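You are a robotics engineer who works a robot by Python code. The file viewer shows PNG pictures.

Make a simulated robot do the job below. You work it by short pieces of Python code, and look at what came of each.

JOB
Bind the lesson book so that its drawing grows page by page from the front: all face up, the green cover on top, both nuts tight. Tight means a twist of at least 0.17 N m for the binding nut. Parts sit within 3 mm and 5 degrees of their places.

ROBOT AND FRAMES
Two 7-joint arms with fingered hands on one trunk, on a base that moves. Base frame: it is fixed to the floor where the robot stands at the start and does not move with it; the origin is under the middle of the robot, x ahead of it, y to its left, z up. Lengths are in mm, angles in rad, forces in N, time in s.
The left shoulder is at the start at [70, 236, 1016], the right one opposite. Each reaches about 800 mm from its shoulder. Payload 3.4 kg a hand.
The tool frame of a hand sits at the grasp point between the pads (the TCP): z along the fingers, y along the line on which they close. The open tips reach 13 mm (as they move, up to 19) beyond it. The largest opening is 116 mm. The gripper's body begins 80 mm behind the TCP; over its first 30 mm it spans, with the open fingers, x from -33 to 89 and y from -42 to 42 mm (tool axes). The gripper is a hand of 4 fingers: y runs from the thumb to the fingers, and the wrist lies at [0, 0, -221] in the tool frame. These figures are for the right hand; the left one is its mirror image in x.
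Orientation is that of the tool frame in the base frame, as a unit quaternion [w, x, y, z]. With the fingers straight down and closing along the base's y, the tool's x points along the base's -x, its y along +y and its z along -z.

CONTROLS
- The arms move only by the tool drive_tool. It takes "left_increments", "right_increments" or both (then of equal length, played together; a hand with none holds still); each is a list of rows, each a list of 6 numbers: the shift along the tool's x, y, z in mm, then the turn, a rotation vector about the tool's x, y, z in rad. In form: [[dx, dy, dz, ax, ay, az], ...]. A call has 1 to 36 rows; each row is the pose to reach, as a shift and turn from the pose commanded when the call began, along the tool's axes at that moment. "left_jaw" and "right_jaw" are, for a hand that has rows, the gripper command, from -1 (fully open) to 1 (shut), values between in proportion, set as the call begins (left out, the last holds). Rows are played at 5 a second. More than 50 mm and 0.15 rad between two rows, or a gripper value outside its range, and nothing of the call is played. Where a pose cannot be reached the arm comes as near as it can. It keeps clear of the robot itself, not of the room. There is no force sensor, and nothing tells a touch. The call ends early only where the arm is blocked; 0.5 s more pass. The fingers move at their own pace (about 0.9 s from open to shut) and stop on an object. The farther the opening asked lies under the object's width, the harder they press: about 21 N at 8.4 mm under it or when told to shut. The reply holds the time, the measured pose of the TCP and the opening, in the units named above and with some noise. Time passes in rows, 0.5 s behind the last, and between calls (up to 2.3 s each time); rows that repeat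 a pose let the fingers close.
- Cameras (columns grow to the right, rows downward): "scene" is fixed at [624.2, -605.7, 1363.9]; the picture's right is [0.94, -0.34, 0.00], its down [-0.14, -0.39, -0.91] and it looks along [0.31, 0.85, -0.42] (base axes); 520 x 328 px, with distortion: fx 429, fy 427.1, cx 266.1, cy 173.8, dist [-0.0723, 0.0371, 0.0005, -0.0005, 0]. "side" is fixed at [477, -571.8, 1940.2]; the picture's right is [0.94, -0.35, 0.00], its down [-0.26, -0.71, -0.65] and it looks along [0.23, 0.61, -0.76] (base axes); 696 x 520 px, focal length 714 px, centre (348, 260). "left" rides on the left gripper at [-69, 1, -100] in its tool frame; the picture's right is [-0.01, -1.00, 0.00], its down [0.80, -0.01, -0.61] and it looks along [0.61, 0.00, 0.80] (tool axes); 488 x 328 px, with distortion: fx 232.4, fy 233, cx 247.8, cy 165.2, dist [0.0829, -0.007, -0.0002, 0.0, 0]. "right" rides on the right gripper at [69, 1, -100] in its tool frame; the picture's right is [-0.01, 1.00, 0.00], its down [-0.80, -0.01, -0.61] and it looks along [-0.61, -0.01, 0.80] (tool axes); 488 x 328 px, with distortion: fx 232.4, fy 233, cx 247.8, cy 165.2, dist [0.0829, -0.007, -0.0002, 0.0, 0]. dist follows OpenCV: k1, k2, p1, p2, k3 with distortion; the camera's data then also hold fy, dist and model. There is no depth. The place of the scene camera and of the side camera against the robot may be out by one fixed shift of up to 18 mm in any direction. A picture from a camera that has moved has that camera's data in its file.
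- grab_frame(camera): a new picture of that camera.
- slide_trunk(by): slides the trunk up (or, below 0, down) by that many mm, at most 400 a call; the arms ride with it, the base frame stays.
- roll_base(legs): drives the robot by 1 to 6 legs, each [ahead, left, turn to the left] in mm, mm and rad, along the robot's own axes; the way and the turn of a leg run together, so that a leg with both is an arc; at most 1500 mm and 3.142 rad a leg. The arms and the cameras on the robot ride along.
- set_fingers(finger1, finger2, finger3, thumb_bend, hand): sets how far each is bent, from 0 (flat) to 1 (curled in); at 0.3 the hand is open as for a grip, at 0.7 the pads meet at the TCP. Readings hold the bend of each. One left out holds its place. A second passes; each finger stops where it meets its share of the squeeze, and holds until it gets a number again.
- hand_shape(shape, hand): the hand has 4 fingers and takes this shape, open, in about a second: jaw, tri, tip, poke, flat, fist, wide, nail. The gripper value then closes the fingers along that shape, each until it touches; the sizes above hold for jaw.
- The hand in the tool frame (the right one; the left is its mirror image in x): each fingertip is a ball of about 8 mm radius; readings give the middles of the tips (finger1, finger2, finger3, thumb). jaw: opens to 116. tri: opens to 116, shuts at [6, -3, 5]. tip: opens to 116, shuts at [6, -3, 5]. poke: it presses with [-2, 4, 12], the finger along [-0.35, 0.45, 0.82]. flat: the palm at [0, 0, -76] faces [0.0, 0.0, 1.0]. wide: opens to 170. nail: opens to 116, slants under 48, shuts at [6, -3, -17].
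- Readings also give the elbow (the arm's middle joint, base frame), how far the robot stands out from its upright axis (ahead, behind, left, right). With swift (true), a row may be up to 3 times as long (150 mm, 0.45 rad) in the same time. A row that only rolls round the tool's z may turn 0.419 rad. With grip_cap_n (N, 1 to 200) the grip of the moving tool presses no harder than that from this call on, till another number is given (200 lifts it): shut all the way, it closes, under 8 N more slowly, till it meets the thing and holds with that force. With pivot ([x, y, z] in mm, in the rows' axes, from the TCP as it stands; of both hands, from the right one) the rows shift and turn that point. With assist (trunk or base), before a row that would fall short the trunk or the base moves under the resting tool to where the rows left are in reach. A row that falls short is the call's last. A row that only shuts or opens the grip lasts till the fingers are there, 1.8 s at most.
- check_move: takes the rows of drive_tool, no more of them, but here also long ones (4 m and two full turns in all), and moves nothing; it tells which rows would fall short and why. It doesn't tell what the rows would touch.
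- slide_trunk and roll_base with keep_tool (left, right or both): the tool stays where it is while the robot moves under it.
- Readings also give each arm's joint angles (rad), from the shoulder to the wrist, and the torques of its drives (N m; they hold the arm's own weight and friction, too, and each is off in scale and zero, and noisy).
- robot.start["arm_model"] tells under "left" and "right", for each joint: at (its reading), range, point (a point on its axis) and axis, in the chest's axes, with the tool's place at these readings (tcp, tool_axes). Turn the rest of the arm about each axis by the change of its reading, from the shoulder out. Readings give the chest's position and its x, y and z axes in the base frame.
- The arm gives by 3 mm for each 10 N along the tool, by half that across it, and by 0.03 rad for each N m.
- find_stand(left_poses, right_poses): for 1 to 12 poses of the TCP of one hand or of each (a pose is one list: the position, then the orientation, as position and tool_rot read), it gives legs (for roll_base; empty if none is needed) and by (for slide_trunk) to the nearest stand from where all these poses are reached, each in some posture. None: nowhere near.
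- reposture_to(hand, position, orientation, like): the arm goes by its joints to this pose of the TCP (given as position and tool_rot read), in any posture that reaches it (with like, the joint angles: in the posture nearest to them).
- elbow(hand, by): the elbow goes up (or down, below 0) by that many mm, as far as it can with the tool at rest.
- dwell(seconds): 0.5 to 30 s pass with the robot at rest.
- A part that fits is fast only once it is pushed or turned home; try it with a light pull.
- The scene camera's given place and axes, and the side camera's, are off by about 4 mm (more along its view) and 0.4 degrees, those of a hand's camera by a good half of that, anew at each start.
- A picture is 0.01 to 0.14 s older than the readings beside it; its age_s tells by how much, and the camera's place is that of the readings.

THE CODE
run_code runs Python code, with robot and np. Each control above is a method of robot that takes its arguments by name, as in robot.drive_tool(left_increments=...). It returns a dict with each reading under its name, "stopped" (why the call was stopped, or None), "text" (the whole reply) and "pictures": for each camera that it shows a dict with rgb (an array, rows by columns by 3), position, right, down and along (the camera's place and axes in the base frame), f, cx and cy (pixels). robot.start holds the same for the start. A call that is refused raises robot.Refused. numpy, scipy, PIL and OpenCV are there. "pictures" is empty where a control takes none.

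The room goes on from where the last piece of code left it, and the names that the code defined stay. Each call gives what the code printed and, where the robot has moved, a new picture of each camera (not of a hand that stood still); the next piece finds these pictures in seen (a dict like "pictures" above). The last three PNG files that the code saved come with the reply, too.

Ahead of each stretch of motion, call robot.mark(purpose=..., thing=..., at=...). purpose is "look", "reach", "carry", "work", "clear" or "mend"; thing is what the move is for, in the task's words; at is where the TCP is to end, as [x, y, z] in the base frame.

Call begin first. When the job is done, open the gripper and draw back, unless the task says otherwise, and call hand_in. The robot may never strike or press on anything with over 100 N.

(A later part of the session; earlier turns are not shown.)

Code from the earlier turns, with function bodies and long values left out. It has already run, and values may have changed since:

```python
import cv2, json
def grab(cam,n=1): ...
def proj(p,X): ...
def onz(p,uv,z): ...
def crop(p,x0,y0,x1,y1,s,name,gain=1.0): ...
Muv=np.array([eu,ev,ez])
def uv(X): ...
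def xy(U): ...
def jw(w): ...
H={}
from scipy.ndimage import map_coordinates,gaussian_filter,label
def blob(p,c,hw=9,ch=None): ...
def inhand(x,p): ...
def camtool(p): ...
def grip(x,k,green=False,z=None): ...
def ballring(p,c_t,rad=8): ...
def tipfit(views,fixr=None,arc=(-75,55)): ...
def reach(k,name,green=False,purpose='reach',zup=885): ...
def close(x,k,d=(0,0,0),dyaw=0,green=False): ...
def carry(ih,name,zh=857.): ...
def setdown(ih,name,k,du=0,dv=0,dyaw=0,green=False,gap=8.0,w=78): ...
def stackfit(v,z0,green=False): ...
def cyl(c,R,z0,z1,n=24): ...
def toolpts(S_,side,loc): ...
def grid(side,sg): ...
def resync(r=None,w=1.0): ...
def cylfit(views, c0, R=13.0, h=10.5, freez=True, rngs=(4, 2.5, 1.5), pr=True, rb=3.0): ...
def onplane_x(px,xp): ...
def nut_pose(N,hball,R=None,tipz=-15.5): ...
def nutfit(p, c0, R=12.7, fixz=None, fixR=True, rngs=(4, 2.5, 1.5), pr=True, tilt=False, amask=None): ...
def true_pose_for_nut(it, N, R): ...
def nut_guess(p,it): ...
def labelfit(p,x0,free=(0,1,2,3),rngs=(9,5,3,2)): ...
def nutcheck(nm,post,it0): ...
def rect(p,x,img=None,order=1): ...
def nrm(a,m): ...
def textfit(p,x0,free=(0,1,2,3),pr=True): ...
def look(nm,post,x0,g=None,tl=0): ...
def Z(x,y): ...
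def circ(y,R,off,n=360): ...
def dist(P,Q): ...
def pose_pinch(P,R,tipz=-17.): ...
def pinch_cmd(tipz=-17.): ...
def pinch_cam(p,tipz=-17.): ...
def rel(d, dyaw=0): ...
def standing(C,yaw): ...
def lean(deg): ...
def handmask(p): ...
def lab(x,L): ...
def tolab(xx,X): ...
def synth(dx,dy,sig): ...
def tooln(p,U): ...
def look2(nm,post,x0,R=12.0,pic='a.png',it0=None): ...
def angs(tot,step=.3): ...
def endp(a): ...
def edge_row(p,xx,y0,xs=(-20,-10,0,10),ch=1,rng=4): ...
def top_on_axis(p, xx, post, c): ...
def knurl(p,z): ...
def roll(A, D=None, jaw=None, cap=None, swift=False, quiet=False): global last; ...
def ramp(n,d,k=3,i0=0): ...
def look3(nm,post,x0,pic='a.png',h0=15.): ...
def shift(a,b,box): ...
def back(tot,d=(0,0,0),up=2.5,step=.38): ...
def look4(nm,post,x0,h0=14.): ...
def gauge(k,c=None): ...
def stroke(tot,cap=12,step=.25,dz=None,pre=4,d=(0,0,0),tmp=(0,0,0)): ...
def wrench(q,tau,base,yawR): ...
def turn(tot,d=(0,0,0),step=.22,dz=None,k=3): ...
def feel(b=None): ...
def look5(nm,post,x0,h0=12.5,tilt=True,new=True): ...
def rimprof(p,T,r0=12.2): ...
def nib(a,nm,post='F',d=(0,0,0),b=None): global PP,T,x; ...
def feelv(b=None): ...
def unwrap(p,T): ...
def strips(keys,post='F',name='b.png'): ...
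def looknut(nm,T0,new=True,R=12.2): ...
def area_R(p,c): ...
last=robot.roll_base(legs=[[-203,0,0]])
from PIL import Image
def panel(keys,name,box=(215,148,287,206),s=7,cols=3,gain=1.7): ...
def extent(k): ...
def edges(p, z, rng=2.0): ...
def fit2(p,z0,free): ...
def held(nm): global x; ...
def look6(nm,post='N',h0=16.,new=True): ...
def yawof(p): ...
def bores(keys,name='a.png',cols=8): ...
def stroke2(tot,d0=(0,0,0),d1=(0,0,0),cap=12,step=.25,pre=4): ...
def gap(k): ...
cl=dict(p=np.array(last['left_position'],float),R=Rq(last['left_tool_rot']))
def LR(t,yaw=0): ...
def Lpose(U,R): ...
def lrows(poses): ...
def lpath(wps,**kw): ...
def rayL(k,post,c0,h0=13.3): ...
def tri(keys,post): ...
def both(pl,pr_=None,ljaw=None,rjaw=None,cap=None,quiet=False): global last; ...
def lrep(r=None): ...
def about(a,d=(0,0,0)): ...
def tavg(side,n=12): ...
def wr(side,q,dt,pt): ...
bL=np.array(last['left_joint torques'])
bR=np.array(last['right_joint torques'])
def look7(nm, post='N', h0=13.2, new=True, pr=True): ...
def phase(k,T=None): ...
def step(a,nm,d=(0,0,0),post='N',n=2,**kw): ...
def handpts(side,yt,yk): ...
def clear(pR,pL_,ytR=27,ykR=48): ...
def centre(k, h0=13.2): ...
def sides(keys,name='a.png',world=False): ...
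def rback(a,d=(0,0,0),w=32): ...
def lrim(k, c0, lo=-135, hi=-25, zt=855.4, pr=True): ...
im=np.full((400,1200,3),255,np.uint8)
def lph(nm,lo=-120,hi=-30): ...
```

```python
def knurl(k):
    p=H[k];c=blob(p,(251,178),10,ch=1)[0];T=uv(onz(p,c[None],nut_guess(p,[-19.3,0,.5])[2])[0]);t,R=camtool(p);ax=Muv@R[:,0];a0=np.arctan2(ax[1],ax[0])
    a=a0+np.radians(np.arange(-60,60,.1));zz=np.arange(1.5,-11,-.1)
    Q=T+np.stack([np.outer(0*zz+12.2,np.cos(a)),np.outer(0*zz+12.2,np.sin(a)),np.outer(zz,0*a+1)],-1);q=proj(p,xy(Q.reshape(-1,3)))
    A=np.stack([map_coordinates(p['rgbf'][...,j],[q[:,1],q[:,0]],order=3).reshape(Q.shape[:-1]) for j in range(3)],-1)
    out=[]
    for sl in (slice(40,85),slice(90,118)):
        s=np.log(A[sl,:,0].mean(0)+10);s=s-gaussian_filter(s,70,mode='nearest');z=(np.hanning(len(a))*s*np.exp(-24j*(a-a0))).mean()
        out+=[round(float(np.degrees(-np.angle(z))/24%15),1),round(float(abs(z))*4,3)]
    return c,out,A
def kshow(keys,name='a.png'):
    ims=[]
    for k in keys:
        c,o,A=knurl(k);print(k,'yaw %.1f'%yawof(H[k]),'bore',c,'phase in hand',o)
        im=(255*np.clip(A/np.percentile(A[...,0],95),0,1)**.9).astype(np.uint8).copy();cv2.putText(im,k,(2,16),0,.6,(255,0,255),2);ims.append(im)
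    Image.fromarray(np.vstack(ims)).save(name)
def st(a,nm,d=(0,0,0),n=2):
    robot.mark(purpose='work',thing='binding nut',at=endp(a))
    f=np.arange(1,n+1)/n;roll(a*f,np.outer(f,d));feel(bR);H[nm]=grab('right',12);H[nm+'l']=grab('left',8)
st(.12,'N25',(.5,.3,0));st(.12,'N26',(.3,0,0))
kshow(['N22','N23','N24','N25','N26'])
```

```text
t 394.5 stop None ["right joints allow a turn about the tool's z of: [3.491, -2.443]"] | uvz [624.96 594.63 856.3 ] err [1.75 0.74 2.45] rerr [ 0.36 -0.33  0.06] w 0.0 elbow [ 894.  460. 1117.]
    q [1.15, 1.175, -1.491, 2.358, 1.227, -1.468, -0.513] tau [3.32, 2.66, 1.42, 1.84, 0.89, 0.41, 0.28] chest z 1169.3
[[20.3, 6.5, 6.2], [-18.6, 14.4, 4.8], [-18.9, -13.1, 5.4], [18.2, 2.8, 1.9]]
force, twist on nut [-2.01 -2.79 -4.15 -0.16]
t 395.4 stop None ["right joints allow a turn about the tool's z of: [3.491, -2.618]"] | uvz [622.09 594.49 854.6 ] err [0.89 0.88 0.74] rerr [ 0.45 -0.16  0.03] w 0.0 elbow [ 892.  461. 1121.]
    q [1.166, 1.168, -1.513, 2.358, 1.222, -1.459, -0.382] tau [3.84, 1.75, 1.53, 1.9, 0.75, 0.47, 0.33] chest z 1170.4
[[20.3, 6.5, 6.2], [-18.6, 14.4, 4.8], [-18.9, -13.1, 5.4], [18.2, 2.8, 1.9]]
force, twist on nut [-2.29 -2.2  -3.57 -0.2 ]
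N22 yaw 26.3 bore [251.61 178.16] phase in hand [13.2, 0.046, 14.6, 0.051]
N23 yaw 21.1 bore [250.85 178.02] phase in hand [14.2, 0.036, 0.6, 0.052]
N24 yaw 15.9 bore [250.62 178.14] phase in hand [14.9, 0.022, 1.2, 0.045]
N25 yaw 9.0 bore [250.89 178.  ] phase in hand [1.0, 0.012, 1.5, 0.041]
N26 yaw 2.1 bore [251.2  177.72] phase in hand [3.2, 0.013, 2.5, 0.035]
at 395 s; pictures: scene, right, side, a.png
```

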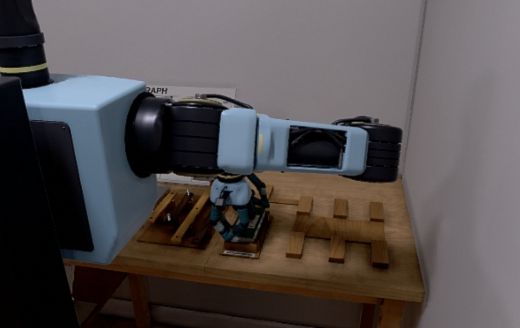

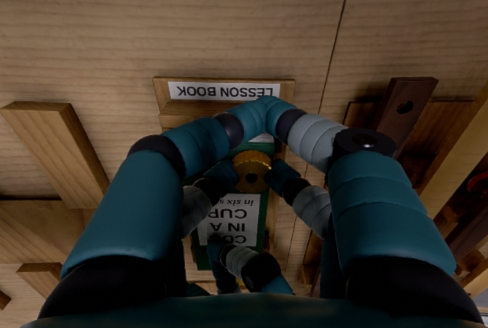

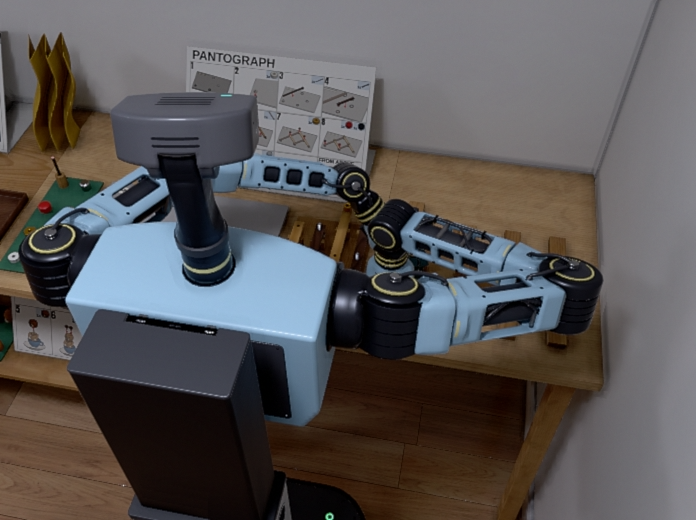

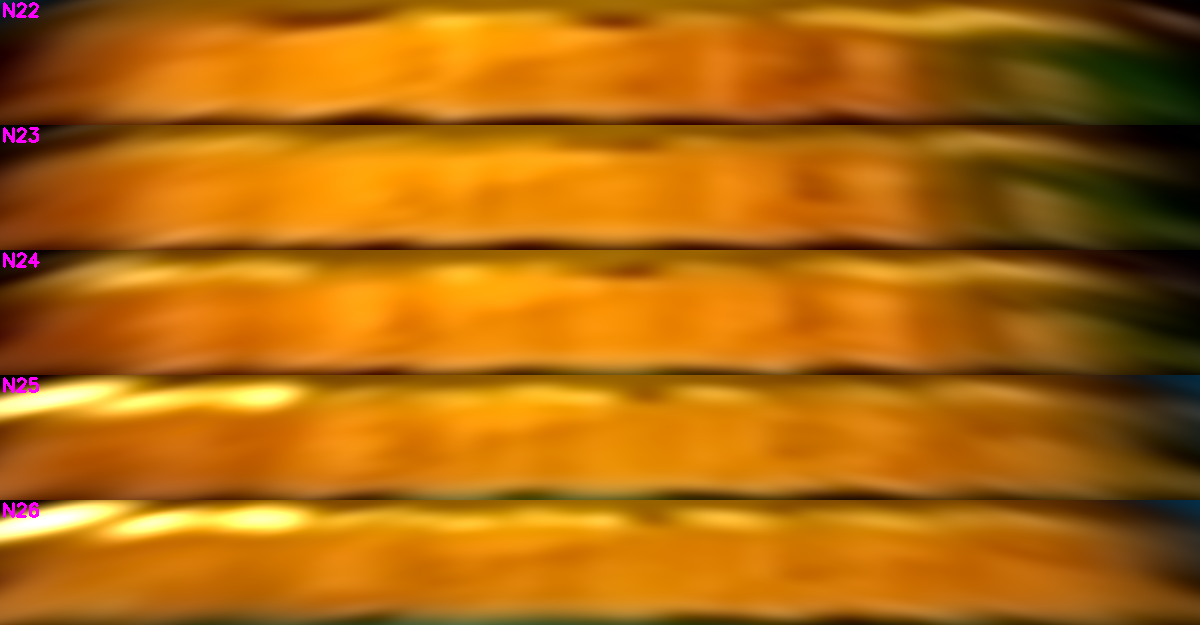

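```python
st(.17,'N27',(.3,0,0),3);st(.17,'N28',(.3,0,0),3);st(.17,'N29',(.3,0,0),3)
kshow(['N25','N26','N27','N28','N29']);lrep();crop(H['N29'],190,120,315,225,8,'b.png',2.2)
```

```text
t 396.4 stop None ["right joints allow a turn about the tool's z of: [3.142, -2.793]"] | uvz [618.7  594.26 856.1 ] err [0.47 0.57 2.24] rerr [ 0.03 -0.22  0.44] w 0.0 elbow [ 893.  466. 1116.]
    q [1.154, 1.154, -1.497, 2.353, 1.225, -1.471, -0.213] tau [3.96, 2.78, 1.65, 2.12, 0.89, 0.05, 0.31] chest z 1170.3
[[20.3, 6.5, 6.2], [-18.6, 14.4, 4.8], [-18.9, -13.1, 5.4], [18.2, 2.8, 1.9]]
force, twist on nut [-0.38 -3.79 -1.24 -0.13]
t 397.5 stop None ["right joints allow a turn about the tool's z of: [2.967, -2.967]"] | uvz [615.   593.01 855.1 ] err [-0.31 -1.32  1.23] rerr [ 0.25 -0.12  0.  ] w 0.1 elbow [ 888.  467. 1115.]
    q [1.136, 1.145, -1.484, 2.358, 1.216, -1.478, -0.028] tau [5.38, 3.51, 2.65, 0.71, -0.26, 0.36, 0.27] chest z 1170.4
[[18.5, 8.2, 6.4], [-18.8, 15.2, 4.8], [-18.9, -13.1, 5.4], [19.5, 1.3, 1.7]]
force, twist on nut [ 0.19  2.06 -2.67 -0.11]
t 399.5 stop None ["right joints allow a turn about the tool's z of: [2.967, -3.142]"] | uvz [614.19 594.51 856.5 ] err [ 1.64 -0.99  2.62] rerr [ 0.57 -0.14  0.21] w 0.0 elbow [ 890.  468. 1112.]
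    q [1.122, 1.133, -1.468, 2.349, 1.211, -1.485, 0.141] tau [4.53, 2.89, 2.69, 0.93, 0.25, 0.46, 0.17] chest z 1170.4
[[18.9, 7.1, 6.8], [-19.5, 14.5, 4.8], [-18.9, -13.1, 5.4], [18.7, 2.2, 0.2]]
force, twist on nut [-0.97  0.12 -2.69 -0.02]
N25 yaw 9.0 bore [250.89 178.  ] phase in hand [1.0, 0.012, 1.5, 0.041]
N26 yaw 2.1 bore [251.2  177.72] phase in hand [3.2, 0.013, 2.5, 0.035]
N27 yaw -7.4 bore [251.73 177.56] phase in hand [3.8, 0.013, 2.4, 0.044]
N28 yaw -17.5 bore [252.78 179.23] phase in hand [4.5, 0.02, 3.4, 0.064]
N29 yaw -27.1 bore [252.79 179.44] phase in hand [7.6, 0.016, 5.5, 0.042]
LEFT tcp [657.78 690.61 866.2 ] err [ 0.06 -2.9   5.92] rerr [ 0.03 -0.1   0.01] low tips [642.19 690.76 855.16] [645.57 687.8  851.27] elbow [ 260.  586. 1131.] 
    q [1.445, -0.199, -1.892, 0.998, -0.949, 0.73, -2.489] tau [6.9, -1.35, 1.47, -0.04, -0.36, 0.7, -0.06] [[-19.1, 8.4, 5.0], [18.8, -3.1, -1.4], [18.3, -5.3, 4.1], [-19.1, 2.9, 0.2]]
at 399 s; pictures: scene, right, side, a.png, b.png
```

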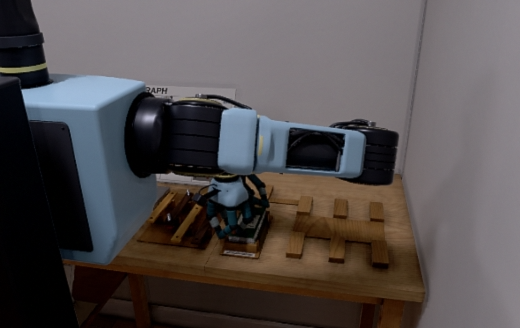

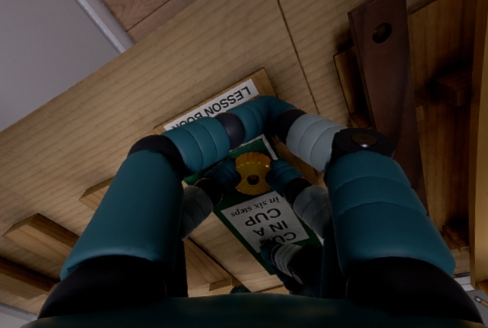

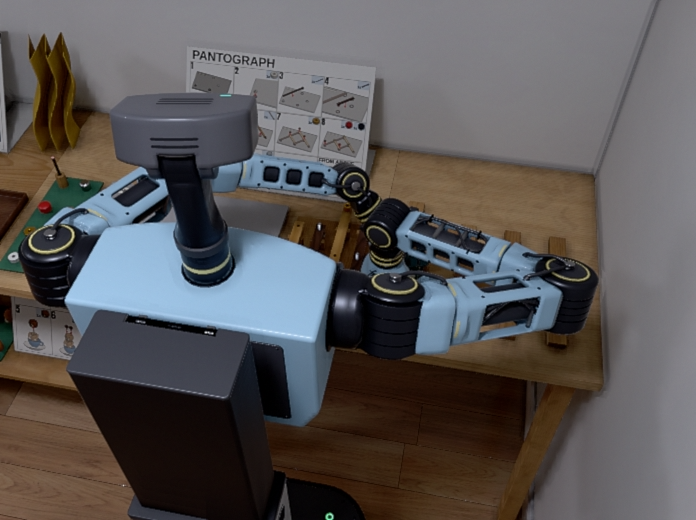

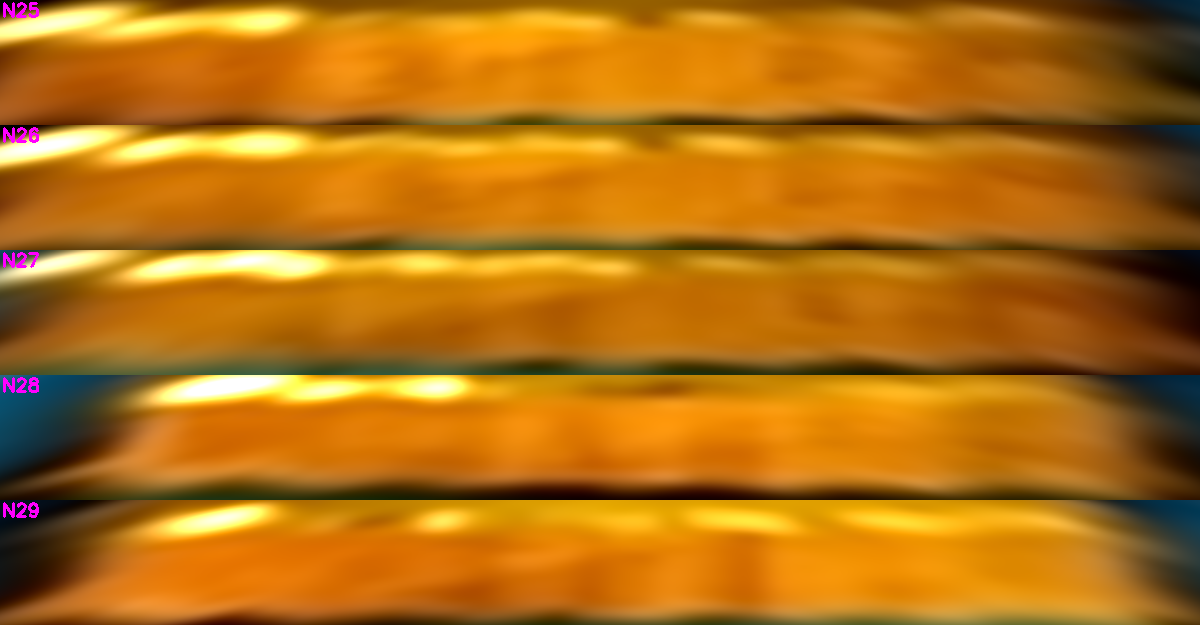

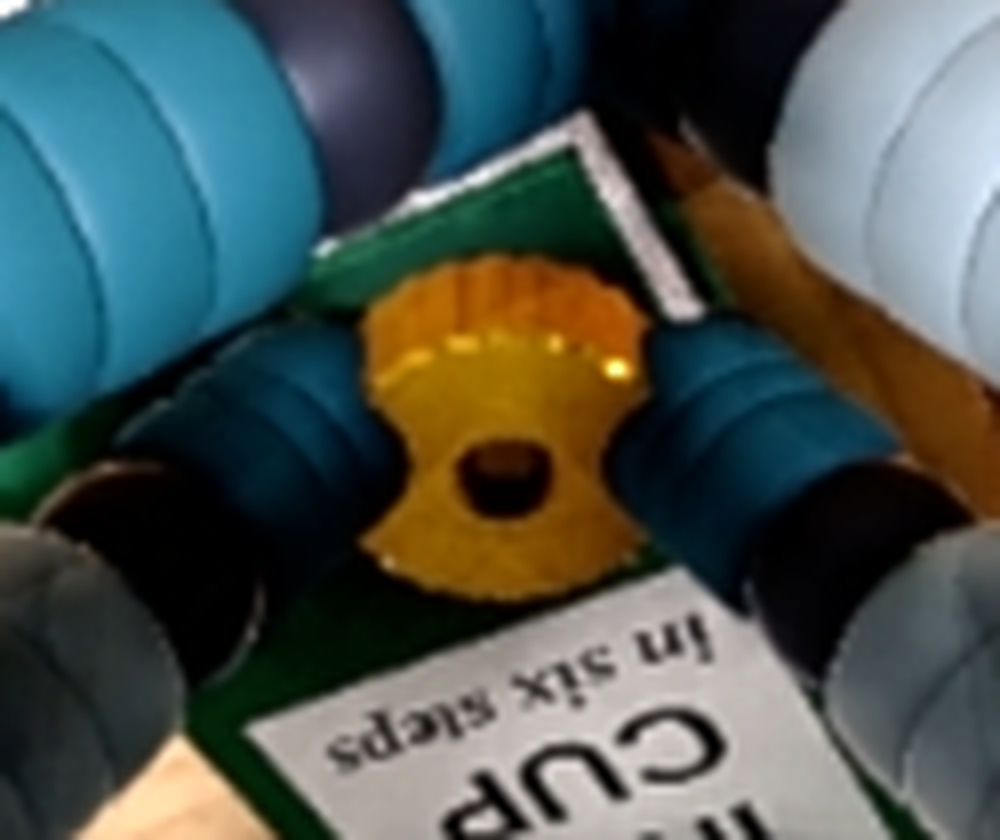

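```python
def depth(k,c0=(251,179)):
    p=H[k];c=blob(p,c0,10,ch=1)[0];g=(p['rgbf'][...,0]/255)**2.2;ys=np.arange(-9,9,.05)
    pr=np.mean([map_coordinates(g,[c[1]+ys,c[0]+dx+0*ys],order=3) for dx in(-.5,0,.5,1)],0);d=np.gradient(pr)
    i=np.argmin(np.where((ys>-1)&(ys<5),pr,9));up=(ys>ys[i]-4.5)&(ys<ys[i]);dn=(ys>ys[i])&(ys<8)
    return round(ys[dn][d[dn].argmax()]-ys[up][d[up].argmin()],2)
ks_=['G32','G33','G34','G38','G40','G42','G44','G47','G48','G49','N5','N7','N8','N10','N19','N20','N28','N29']
print([(k,depth(k)) for k in ks_]);bores(ks_,'a.png',6)
```

```text
[('G32', np.float64(4.95)), ('G33', np.float64(4.9)), ('G34', np.float64(4.9)), ('G38', np.float64(4.9)), ('G40', np.float64(4.9)), ('G42', np.float64(3.1)), ('G44', np.float64(4.9)), ('G47', np.float64(4.95)), ('G48', np.float64(4.65)), ('G49', np.float64(4.8)), ('N5', np.float64(7.0)), ('N7', np.float64(6.0)), ('N8', np.float64(6.15)), ('N10', np.float64(5.55)), ('N19', np.float64(6.55)), ('N20', np.float64(5.9)), ('N28', np.float64(6.15)), ('N29', np.float64(1.4))]
at 399 s; pictures: a.png
```

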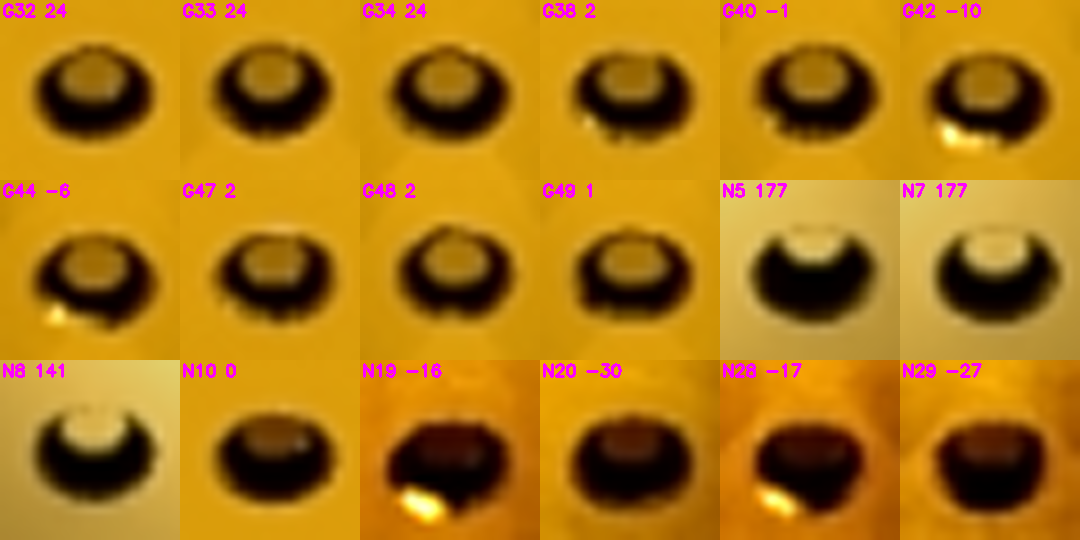

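```python
A=np.r_[0,0,-angs(.93,.14)];D=ramp(len(A),(-1.7,-.3,-.6),3,2)
robot.mark(purpose='work',thing='binding nut',at=endp(-.93))
both([(cl['p'],cl['R'])]*len(A),[about(a,d) for a,d in zip(A,D)],ljaw=jw(4),rjaw=jw(32))
print('left force',wr('left',last['left_joint angles'],np.array(last['left_joint torques'])-bL,[19,0,5]))
look7('N30');feel(bR);lph('N30');print(last['right_fingertips'])
```

```text
t 402.8 stop None ["left joints allow a turn about the tool's z of: [0.524, -3.84]", "right joints allow a turn about the tool's z of: [3.84, -2.094]"] | uvz [628.91 593.21 855.7 ] err [ 0.75 -2.25  2.45] rerr [ 0.1  -0.41 -0.2 ] w 32.0 elbow [ 897.  459. 1124.]
    q [1.178, 1.19, -1.529, 2.349, 1.234, -1.449, -0.826] tau [4.64, 2.2, 2.75, 1.01, 0.12, 0.89, 0.07] chest z 1172.3
LEFT tcp [657.2  692.49 867.  ] err [-0.52 -1.02  6.72] rerr [ 0.01  0.   -0.01] low tips [648.13 706.08 850.14] [644.25 685.94 850.6 ] elbow [ 260.  586. 1131.] 
    q [1.442, -0.199, -1.89, 0.993, -0.948, 0.733, -2.491] tau [7.34, -0.18, 0.46, -0.38, -0.7, 0.54, 0.0] [[-18.2, 10.0, 3.8], [19.8, 11.4, 5.4], [19.2, -9.1, 5.3], [-19.6, -9.3, 5.5]]
left force [  2.49   0.17 -15.81]
blob [248.71 180.11] label [636.03 669.16 841.72   0.37] nut in page [-16.87 -56.85  13.2 ] top in tool [-20.7   -1.5    1.17] | pinch - top [-0.97 -2.07 -3.84]
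force, twist on nut [-2.98  1.56 -4.09  0.06]
N30l centre [622.29 610.94 855.4 ] phase 5.92 amp 0.151 res 0.097
[[18.8, 23.8, 4.2], [-18.9, 24.4, 4.3], [-19.1, -24.3, 4.6], [19.1, -23.9, 4.7]]
at 403 s; pictures: scene, right, left, side, a.png
```

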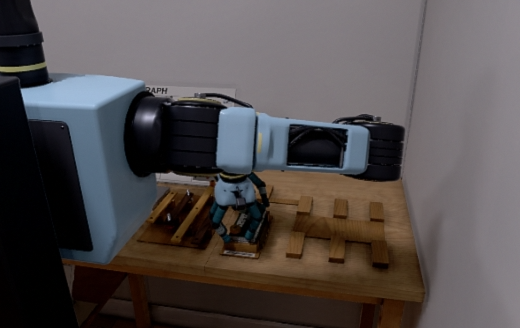

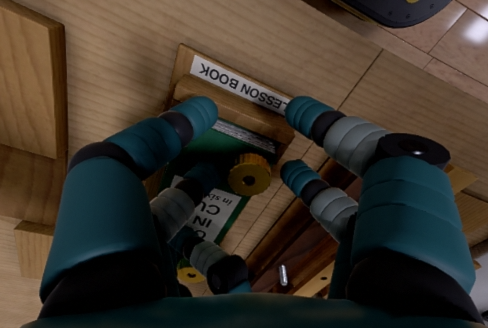

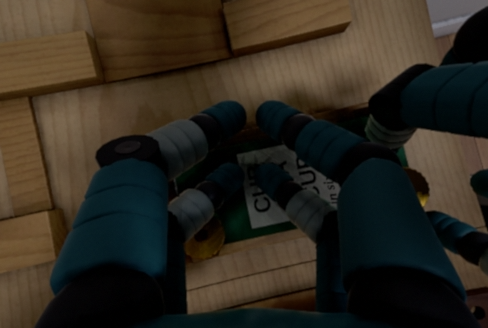

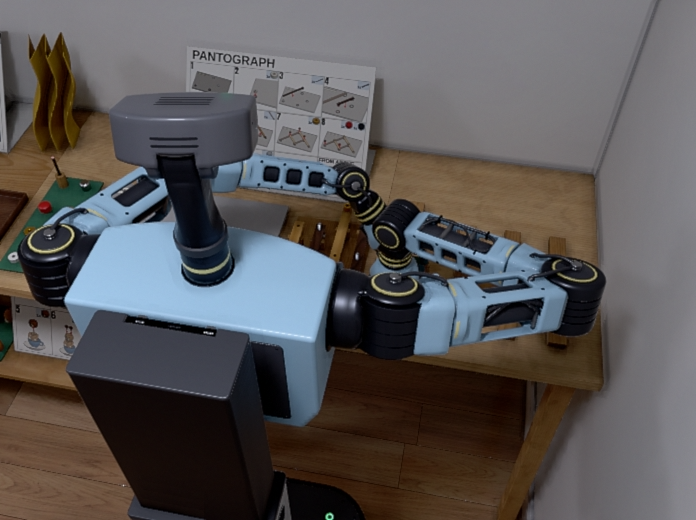

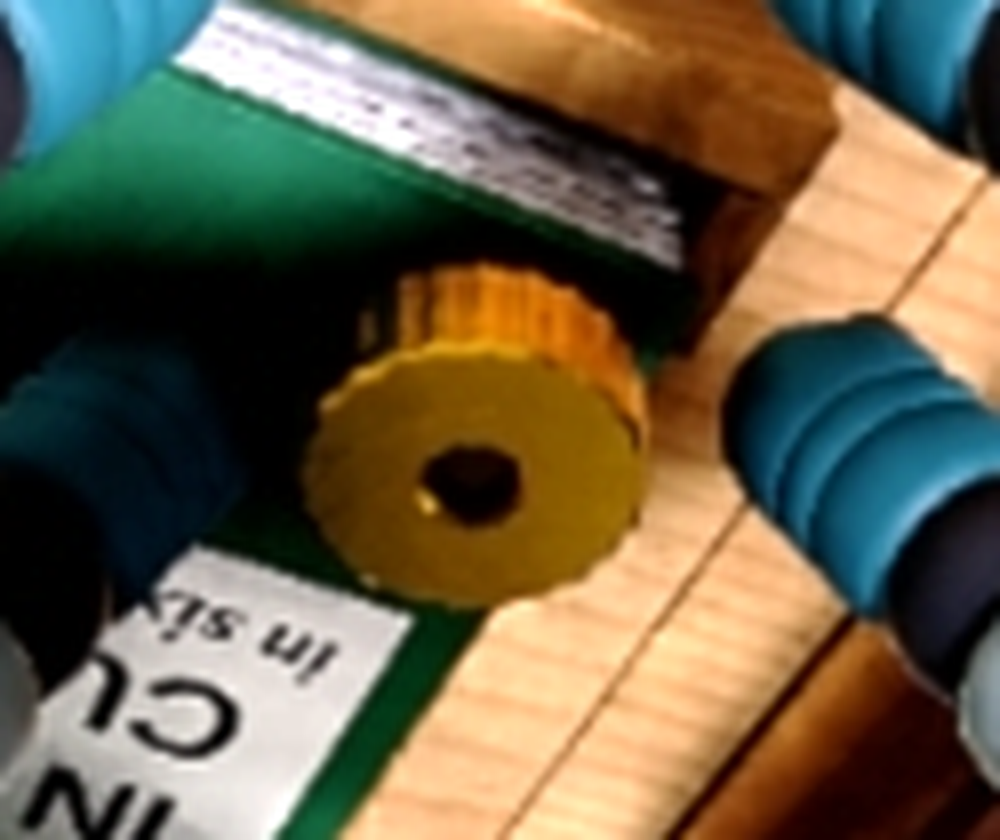

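```python
robot.mark(purpose='work',thing='binding nut',at=endp(0))
roll(np.zeros(5),ramp(5,(1.4,.8,0),2),jaw=1,cap=200);feel(bR);H['N31']=grab('right',12)
st(.39,'N32',(.6,0,0),4)
kshow(['N31','N32'])
```

```text
t 408.7 stop None ["right joints allow a turn about the tool's z of: [3.84, -2.094]"] | uvz [629.62 595.66 854.1 ] err [ 0.06 -0.61  0.85] rerr [-0.06 -0.12 -0.11] w 6.4 elbow [ 896.  457. 1125.]
    q [1.175, 1.192, -1.529, 2.344, 1.236, -1.442, -0.836] tau [5.13, 3.0, 3.1, 0.95, 0.13, 0.38, 0.22] chest z 1172.3
[[18.8, 7.2, 3.5], [-18.9, 16.2, 4.4], [-18.3, -18.8, 3.1], [19.2, -3.1, 3.2]]
force, twist on nut [-0.56  0.4  -1.02 -0.06]
t 410.5 stop None ["right joints allow a turn about the tool's z of: [3.491, -2.618]"] | uvz [622.48 593.32 854.5 ] err [-0.51 -0.84  1.24] rerr [0.09 0.16 0.16] w 6.2 elbow [ 892.  461. 1117.]
    q [1.141, 1.175, -1.497, 2.353, 1.222, -1.454, -0.431] tau [6.68, 3.5, 4.14, 0.64, -0.52, 0.27, 0.32] chest z 1172.3
[[18.8, 7.2, 3.5], [-18.9, 16.2, 4.4], [-19.1, -16.3, 3.4], [19.2, -3.1, 3.2]]
force, twist on nut [ 0.99  2.74  1.78 -0.12]
N31 yaw 26.0 bore [250.17 181.16] phase in hand [7.9, 0.134, 8.5, 0.15]
N32 yaw 3.9 bore [250.34 182.34] phase in hand [12.1, 0.048, 12.6, 0.067]
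at 411 s; pictures: scene, right, side, a.png
```

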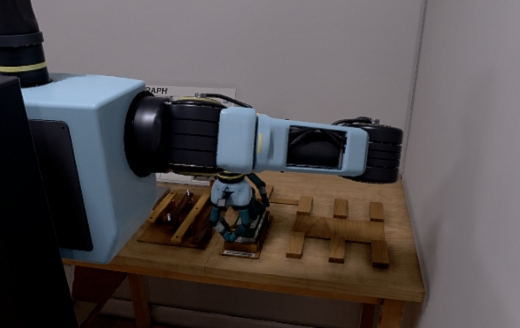

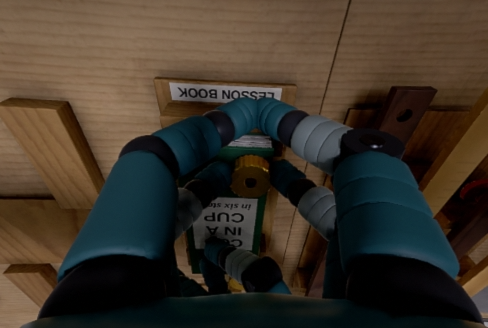

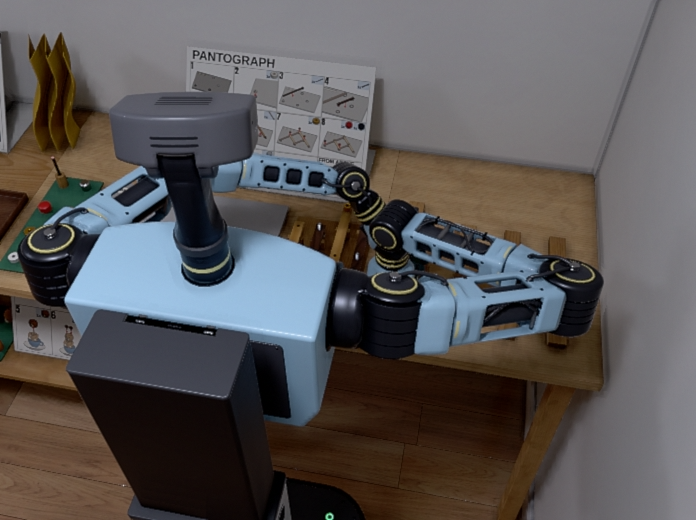

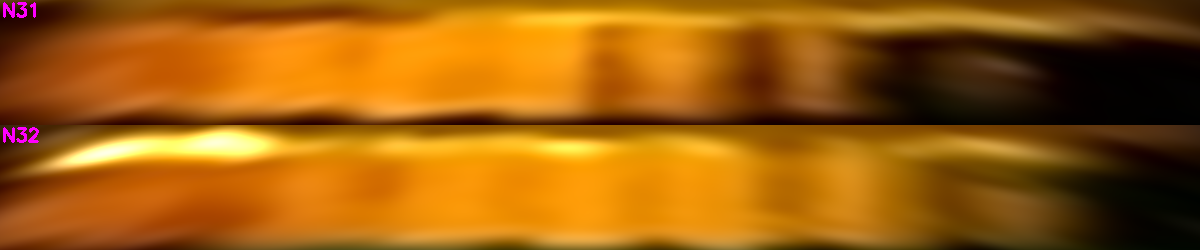

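```python
st(.13,'N33',(.3,.6,0),2);st(.13,'N34',(.2,0,0),2)
kshow(['N31','N32','N33','N34'])
```

```text
t 412.2 stop None ["right joints allow a turn about the tool's z of: [3.316, -2.618]"] | uvz [620.63 592.87 854.  ] err [-0.14 -1.82  0.74] rerr [0.27 0.18 0.02] w 6.2 elbow [ 894.  462. 1116.]
    q [1.129, 1.162, -1.485, 2.351, 1.215, -1.461, -0.29] tau [6.1, 3.74, 3.29, 0.24, -0.54, 0.12, 0.38] chest z 1172.3
[[18.8, 7.2, 3.5], [-18.9, 16.2, 4.4], [-19.1, -16.3, 3.4], [19.2, -3.1, 3.2]]
force, twist on nut [ 1.63  2.83 -0.83 -0.18]
t 413.8 stop None ["right joints allow a turn about the tool's z of: [3.142, -2.793]"] | uvz [617.66 593.85 853.7 ] err [-0.82 -1.11  0.43] rerr [ 0.15 -0.03  0.39] w 6.2 elbow [ 891.  460. 1118.]
    q [1.119, 1.152, -1.475, 2.349, 1.211, -1.471, -0.157] tau [5.58, 5.35, 3.14, 0.19, -0.26, -0.23, 0.34] chest z 1172.3
[[18.8, 7.2, 3.5], [-18.9, 16.2, 4.4], [-19.1, -16.3, 3.4], [19.2, -3.1, 3.2]]
force, twist on nut [ 3.21  1.08 -0.29 -0.12]
N31 yaw 26.0 bore [250.17 181.16] phase in hand [7.9, 0.134, 8.5, 0.15]
N32 yaw 3.9 bore [250.34 182.34] phase in hand [12.1, 0.048, 12.6, 0.067]
N33 yaw -3.7 bore [250.25 182.27] phase in hand [12.2, 0.032, 12.9, 0.06]
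N34 yaw -10.9 bore [250.73 182.43] phase in hand [15.0, 0.029, 14.7, 0.063]
at 414 s; pictures: scene, right, side, a.png
```

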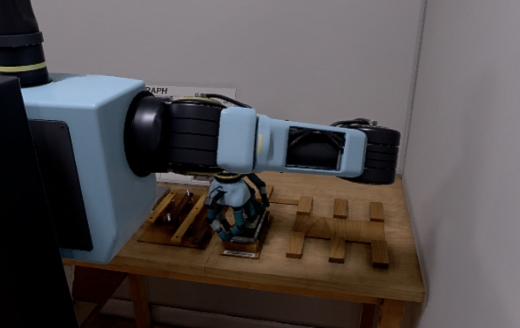

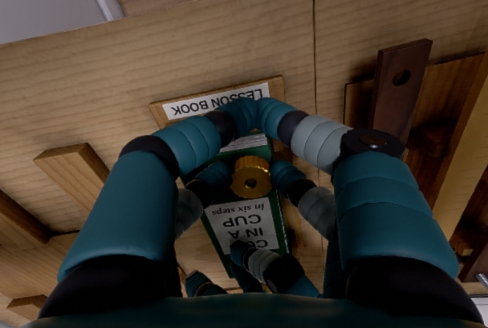

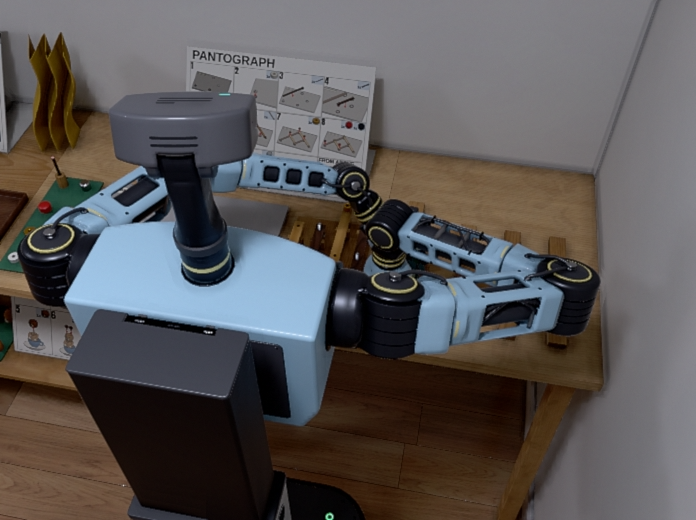

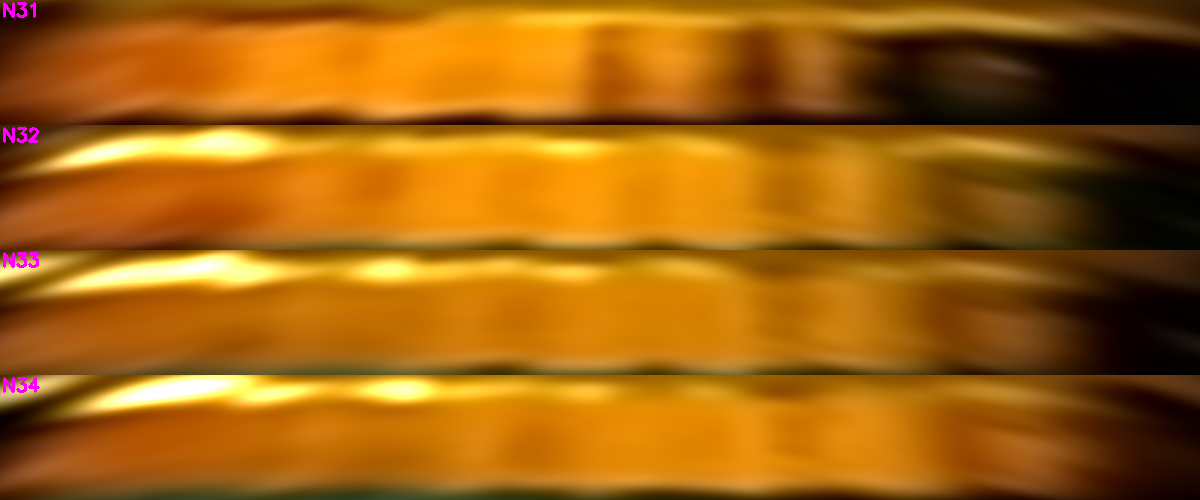

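```python
st(.13,'N35',(0,.3,0),2);st(.13,'N36',(0,0,0),2)
kshow(['N32','N33','N34','N35','N36'])
```

```text
t 415.6 stop None ["right joints allow a turn about the tool's z of: [2.967, -2.967]"] | uvz [614.89 593.76 853.9 ] err [-1.16 -2.08  0.63] rerr [ 0.16 -0.06  0.28] w 6.1 elbow [ 890.  465. 1111.]
    q [1.11, 1.138, -1.463, 2.344, 1.21, -1.48, -0.023] tau [6.31, 4.54, 3.62, -0.37, -0.54, 0.0, 0.24] chest z 1172.3
[[18.8, 7.2, 3.5], [-18.9, 16.2, 4.4], [-19.1, -16.3, 3.4], [19.2, -3.1, 3.2]]
force, twist on nut [ 2.5   2.91 -0.46 -0.04]
t 417.2 stop None ["right joints allow a turn about the tool's z of: [2.967, -3.142]"] | uvz [612.59 594.8  854.2 ] err [-1.11 -1.93  0.92] rerr [ 0.24 -0.15  0.15] w 6.1 elbow [ 890.  468. 1111.]
    q [1.098, 1.127, -1.45, 2.34, 1.206, -1.487, 0.115] tau [5.56, 4.37, 3.38, 0.34, -0.48, -0.51, 0.38] chest z 1172.3
[[18.8, 7.2, 3.5], [-18.9, 16.2, 4.4], [-19.1, -16.3, 3.4], [19.2, -3.1, 3.2]]
force, twist on nut [ 4.24  1.3   0.71 -0.14]
N32 yaw 3.9 bore [250.34 182.34] phase in hand [12.1, 0.048, 12.6, 0.067]
N33 yaw -3.7 bore [250.25 182.27] phase in hand [12.2, 0.032, 12.9, 0.06]
N34 yaw -10.9 bore [250.73 182.43] phase in hand [15.0, 0.029, 14.7, 0.063]
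N35 yaw -18.3 bore [250.46 182.24] phase in hand [1.4, 0.02, 0.2, 0.053]
N36 yaw -26.0 bore [250.41 182.84] phase in hand [1.2, 0.016, 0.7, 0.035]
at 418 s; pictures: scene, right, side, a.png
```

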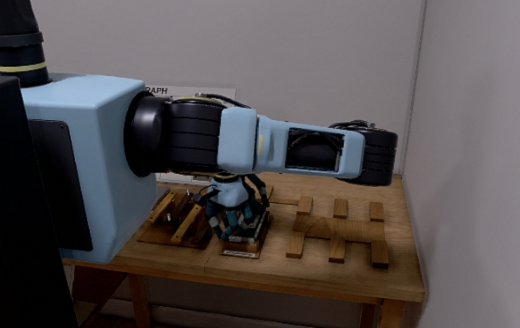

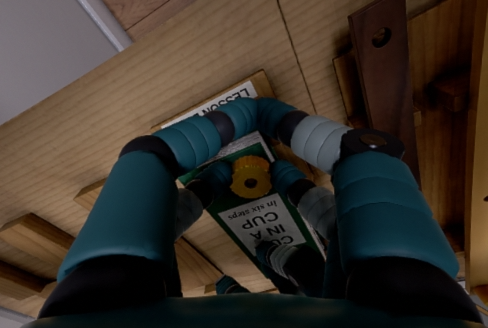

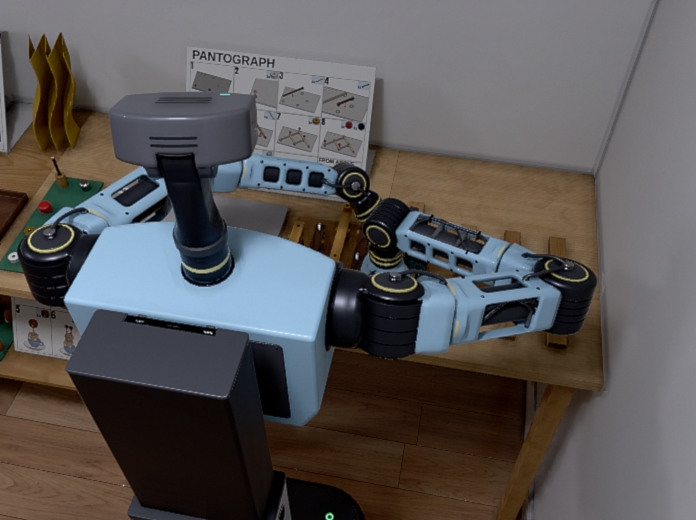

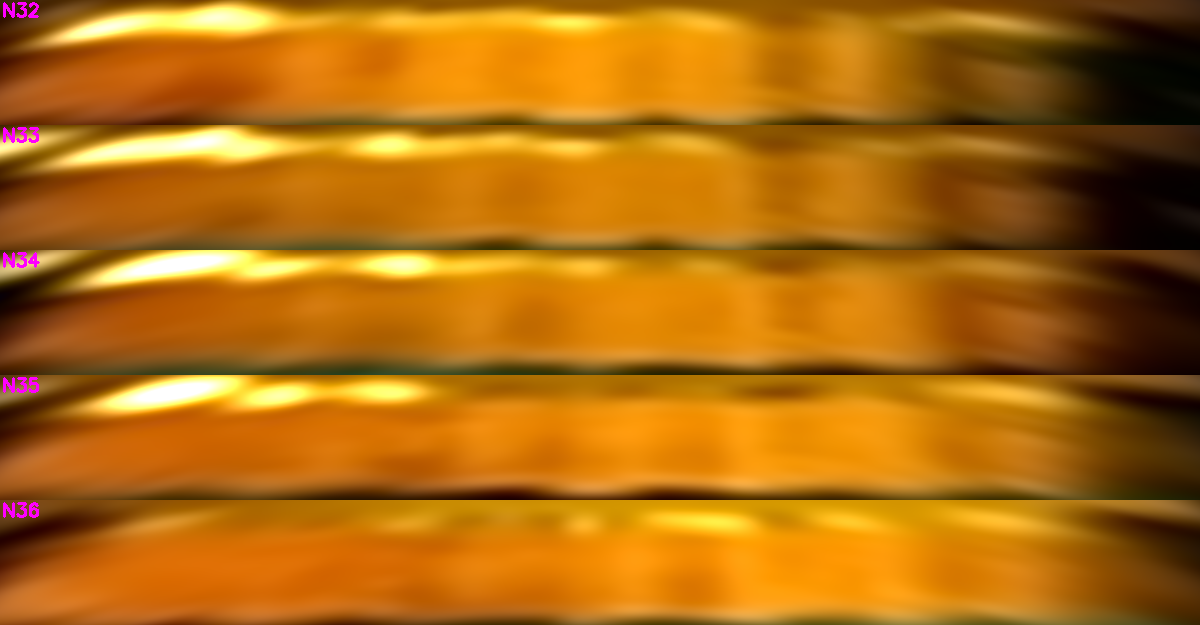

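```python
def j7(n=6):
    v=[robot.dwell(seconds=.5)['right_joint torques'][6] for i in range(n)];print('j7',v,'mean %.3f'%np.mean(v));return np.mean(v)
j7()
rback(.91,(-1.4,-.3,0));j7();look7('N37');feel(bR);lph('N37');print(depth('N36'),depth('N37'))
```

```text
j7 [0.37, 0.4, 0.29, 0.32, 0.3, 0.36] mean 0.340
t 425.6 stop None ["right joints allow a turn about the tool's z of: [3.84, -2.094]"] | uvz [631.87 593.76 855.8 ] err [ 2.6  -3.1   2.55] rerr [ 0.46 -0.39 -0.2 ] w 32.9 elbow [ 896.  456. 1126.]
    q [1.154, 1.194, -1.506, 2.351, 1.222, -1.452, -0.829] tau [5.09, 2.12, 2.04, 0.81, 0.4, 0.67, 0.11] chest z 1173.4
[[19.3, 23.6, 5.3], [-18.2, 24.1, 3.3], [-19.3, -27.3, 5.0], [18.9, -24.3, 4.3]]
j7 [0.11, 0.09, 0.14, 0.04, 0.19, 0.15] mean 0.120
blob [254.13 179.61] label [637.28 668.83 840.95   0.38] nut in page [-16.91 -57.16  13.2 ] top in tool [-19.94   1.62   0.7 ] | pinch - top [ 1.51 -0.01 -4.29]
force, twist on nut [-2.39  0.13 -3.72  0.02]
N37l centre [621.9 612.6 855.4] phase 2.18 amp 0.118 res 0.071
5.9 7.55
at 429 s; pictures: scene, right, side, a.png
```

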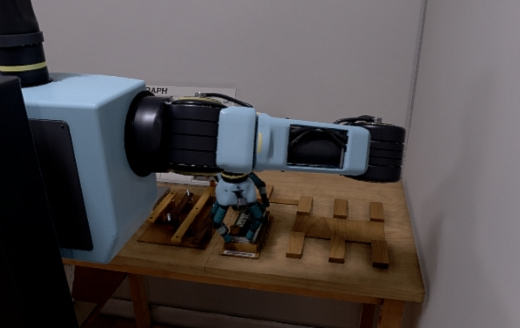

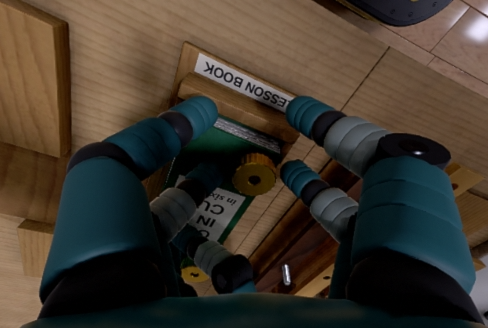

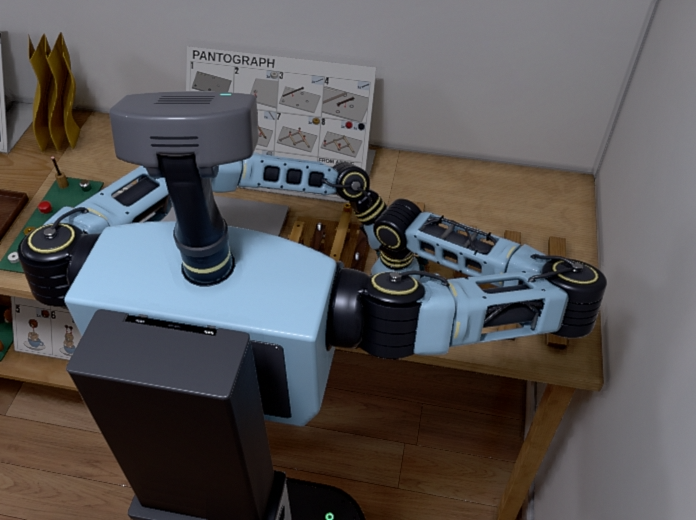

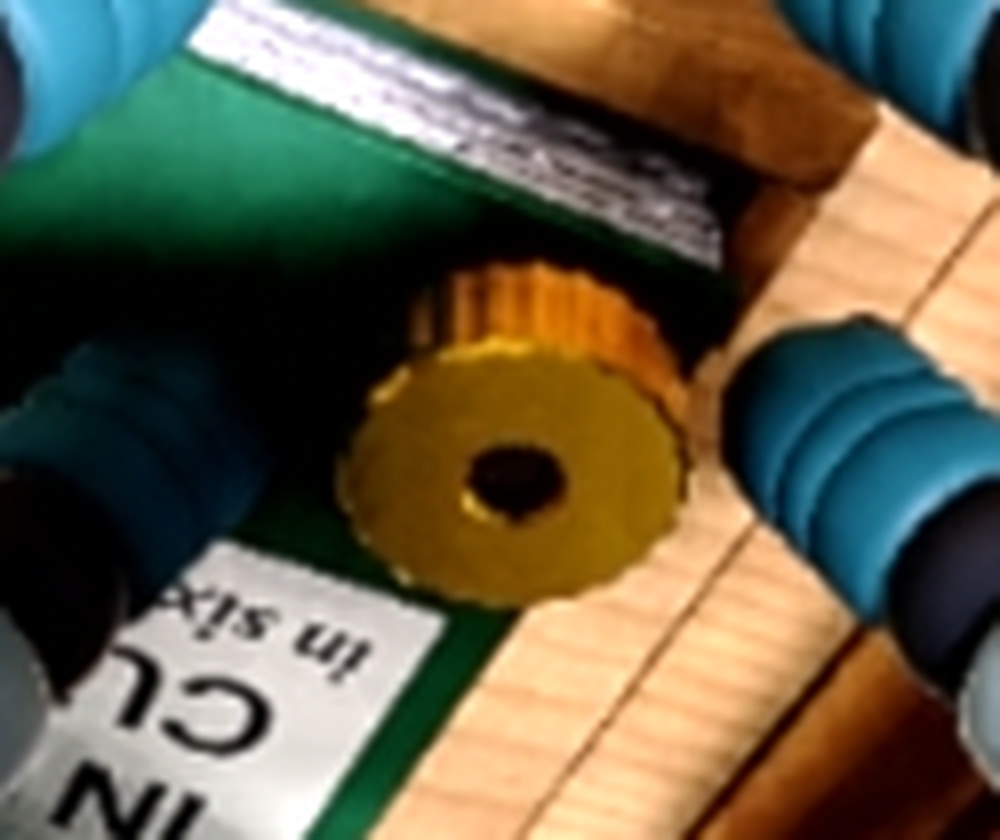

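```python
robot.mark(purpose='reach',thing='binding nut',at=endp(0))
roll([0,0],ramp(2,(0,-.8,2.8),1));look7('N38');feel(bR)
```

```text
t 430.3 stop None ["right joints allow a turn about the tool's z of: [3.84, -2.094]"] | uvz [630.66 594.19 855.1 ] err [ 1.4  -1.88 -0.95] rerr [-0.13  0.02 -0.03] w 32.7 elbow [ 896.  455. 1124.]
    q [1.154, 1.194, -1.503, 2.347, 1.236, -1.449, -0.84] tau [6.64, 2.6, 3.79, 1.32, 0.17, 0.24, 0.21] chest z 1173.1
[[19.3, 23.6, 5.3], [-18.2, 24.1, 3.3], [-18.9, -24.7, 4.9], [18.9, -24.3, 4.3]]
blob [249.72 180.  ] label [636.68 669.   841.29   0.11] nut in page [-16.9  -56.99  13.2 ] top in tool [-21.11  -0.91   1.74] | pinch - top [-0.27 -2.21 -3.25]
force, twist on nut [ 0.08 -0.39  3.56 -0.04]
at 430 s; pictures: scene, side, a.png
```

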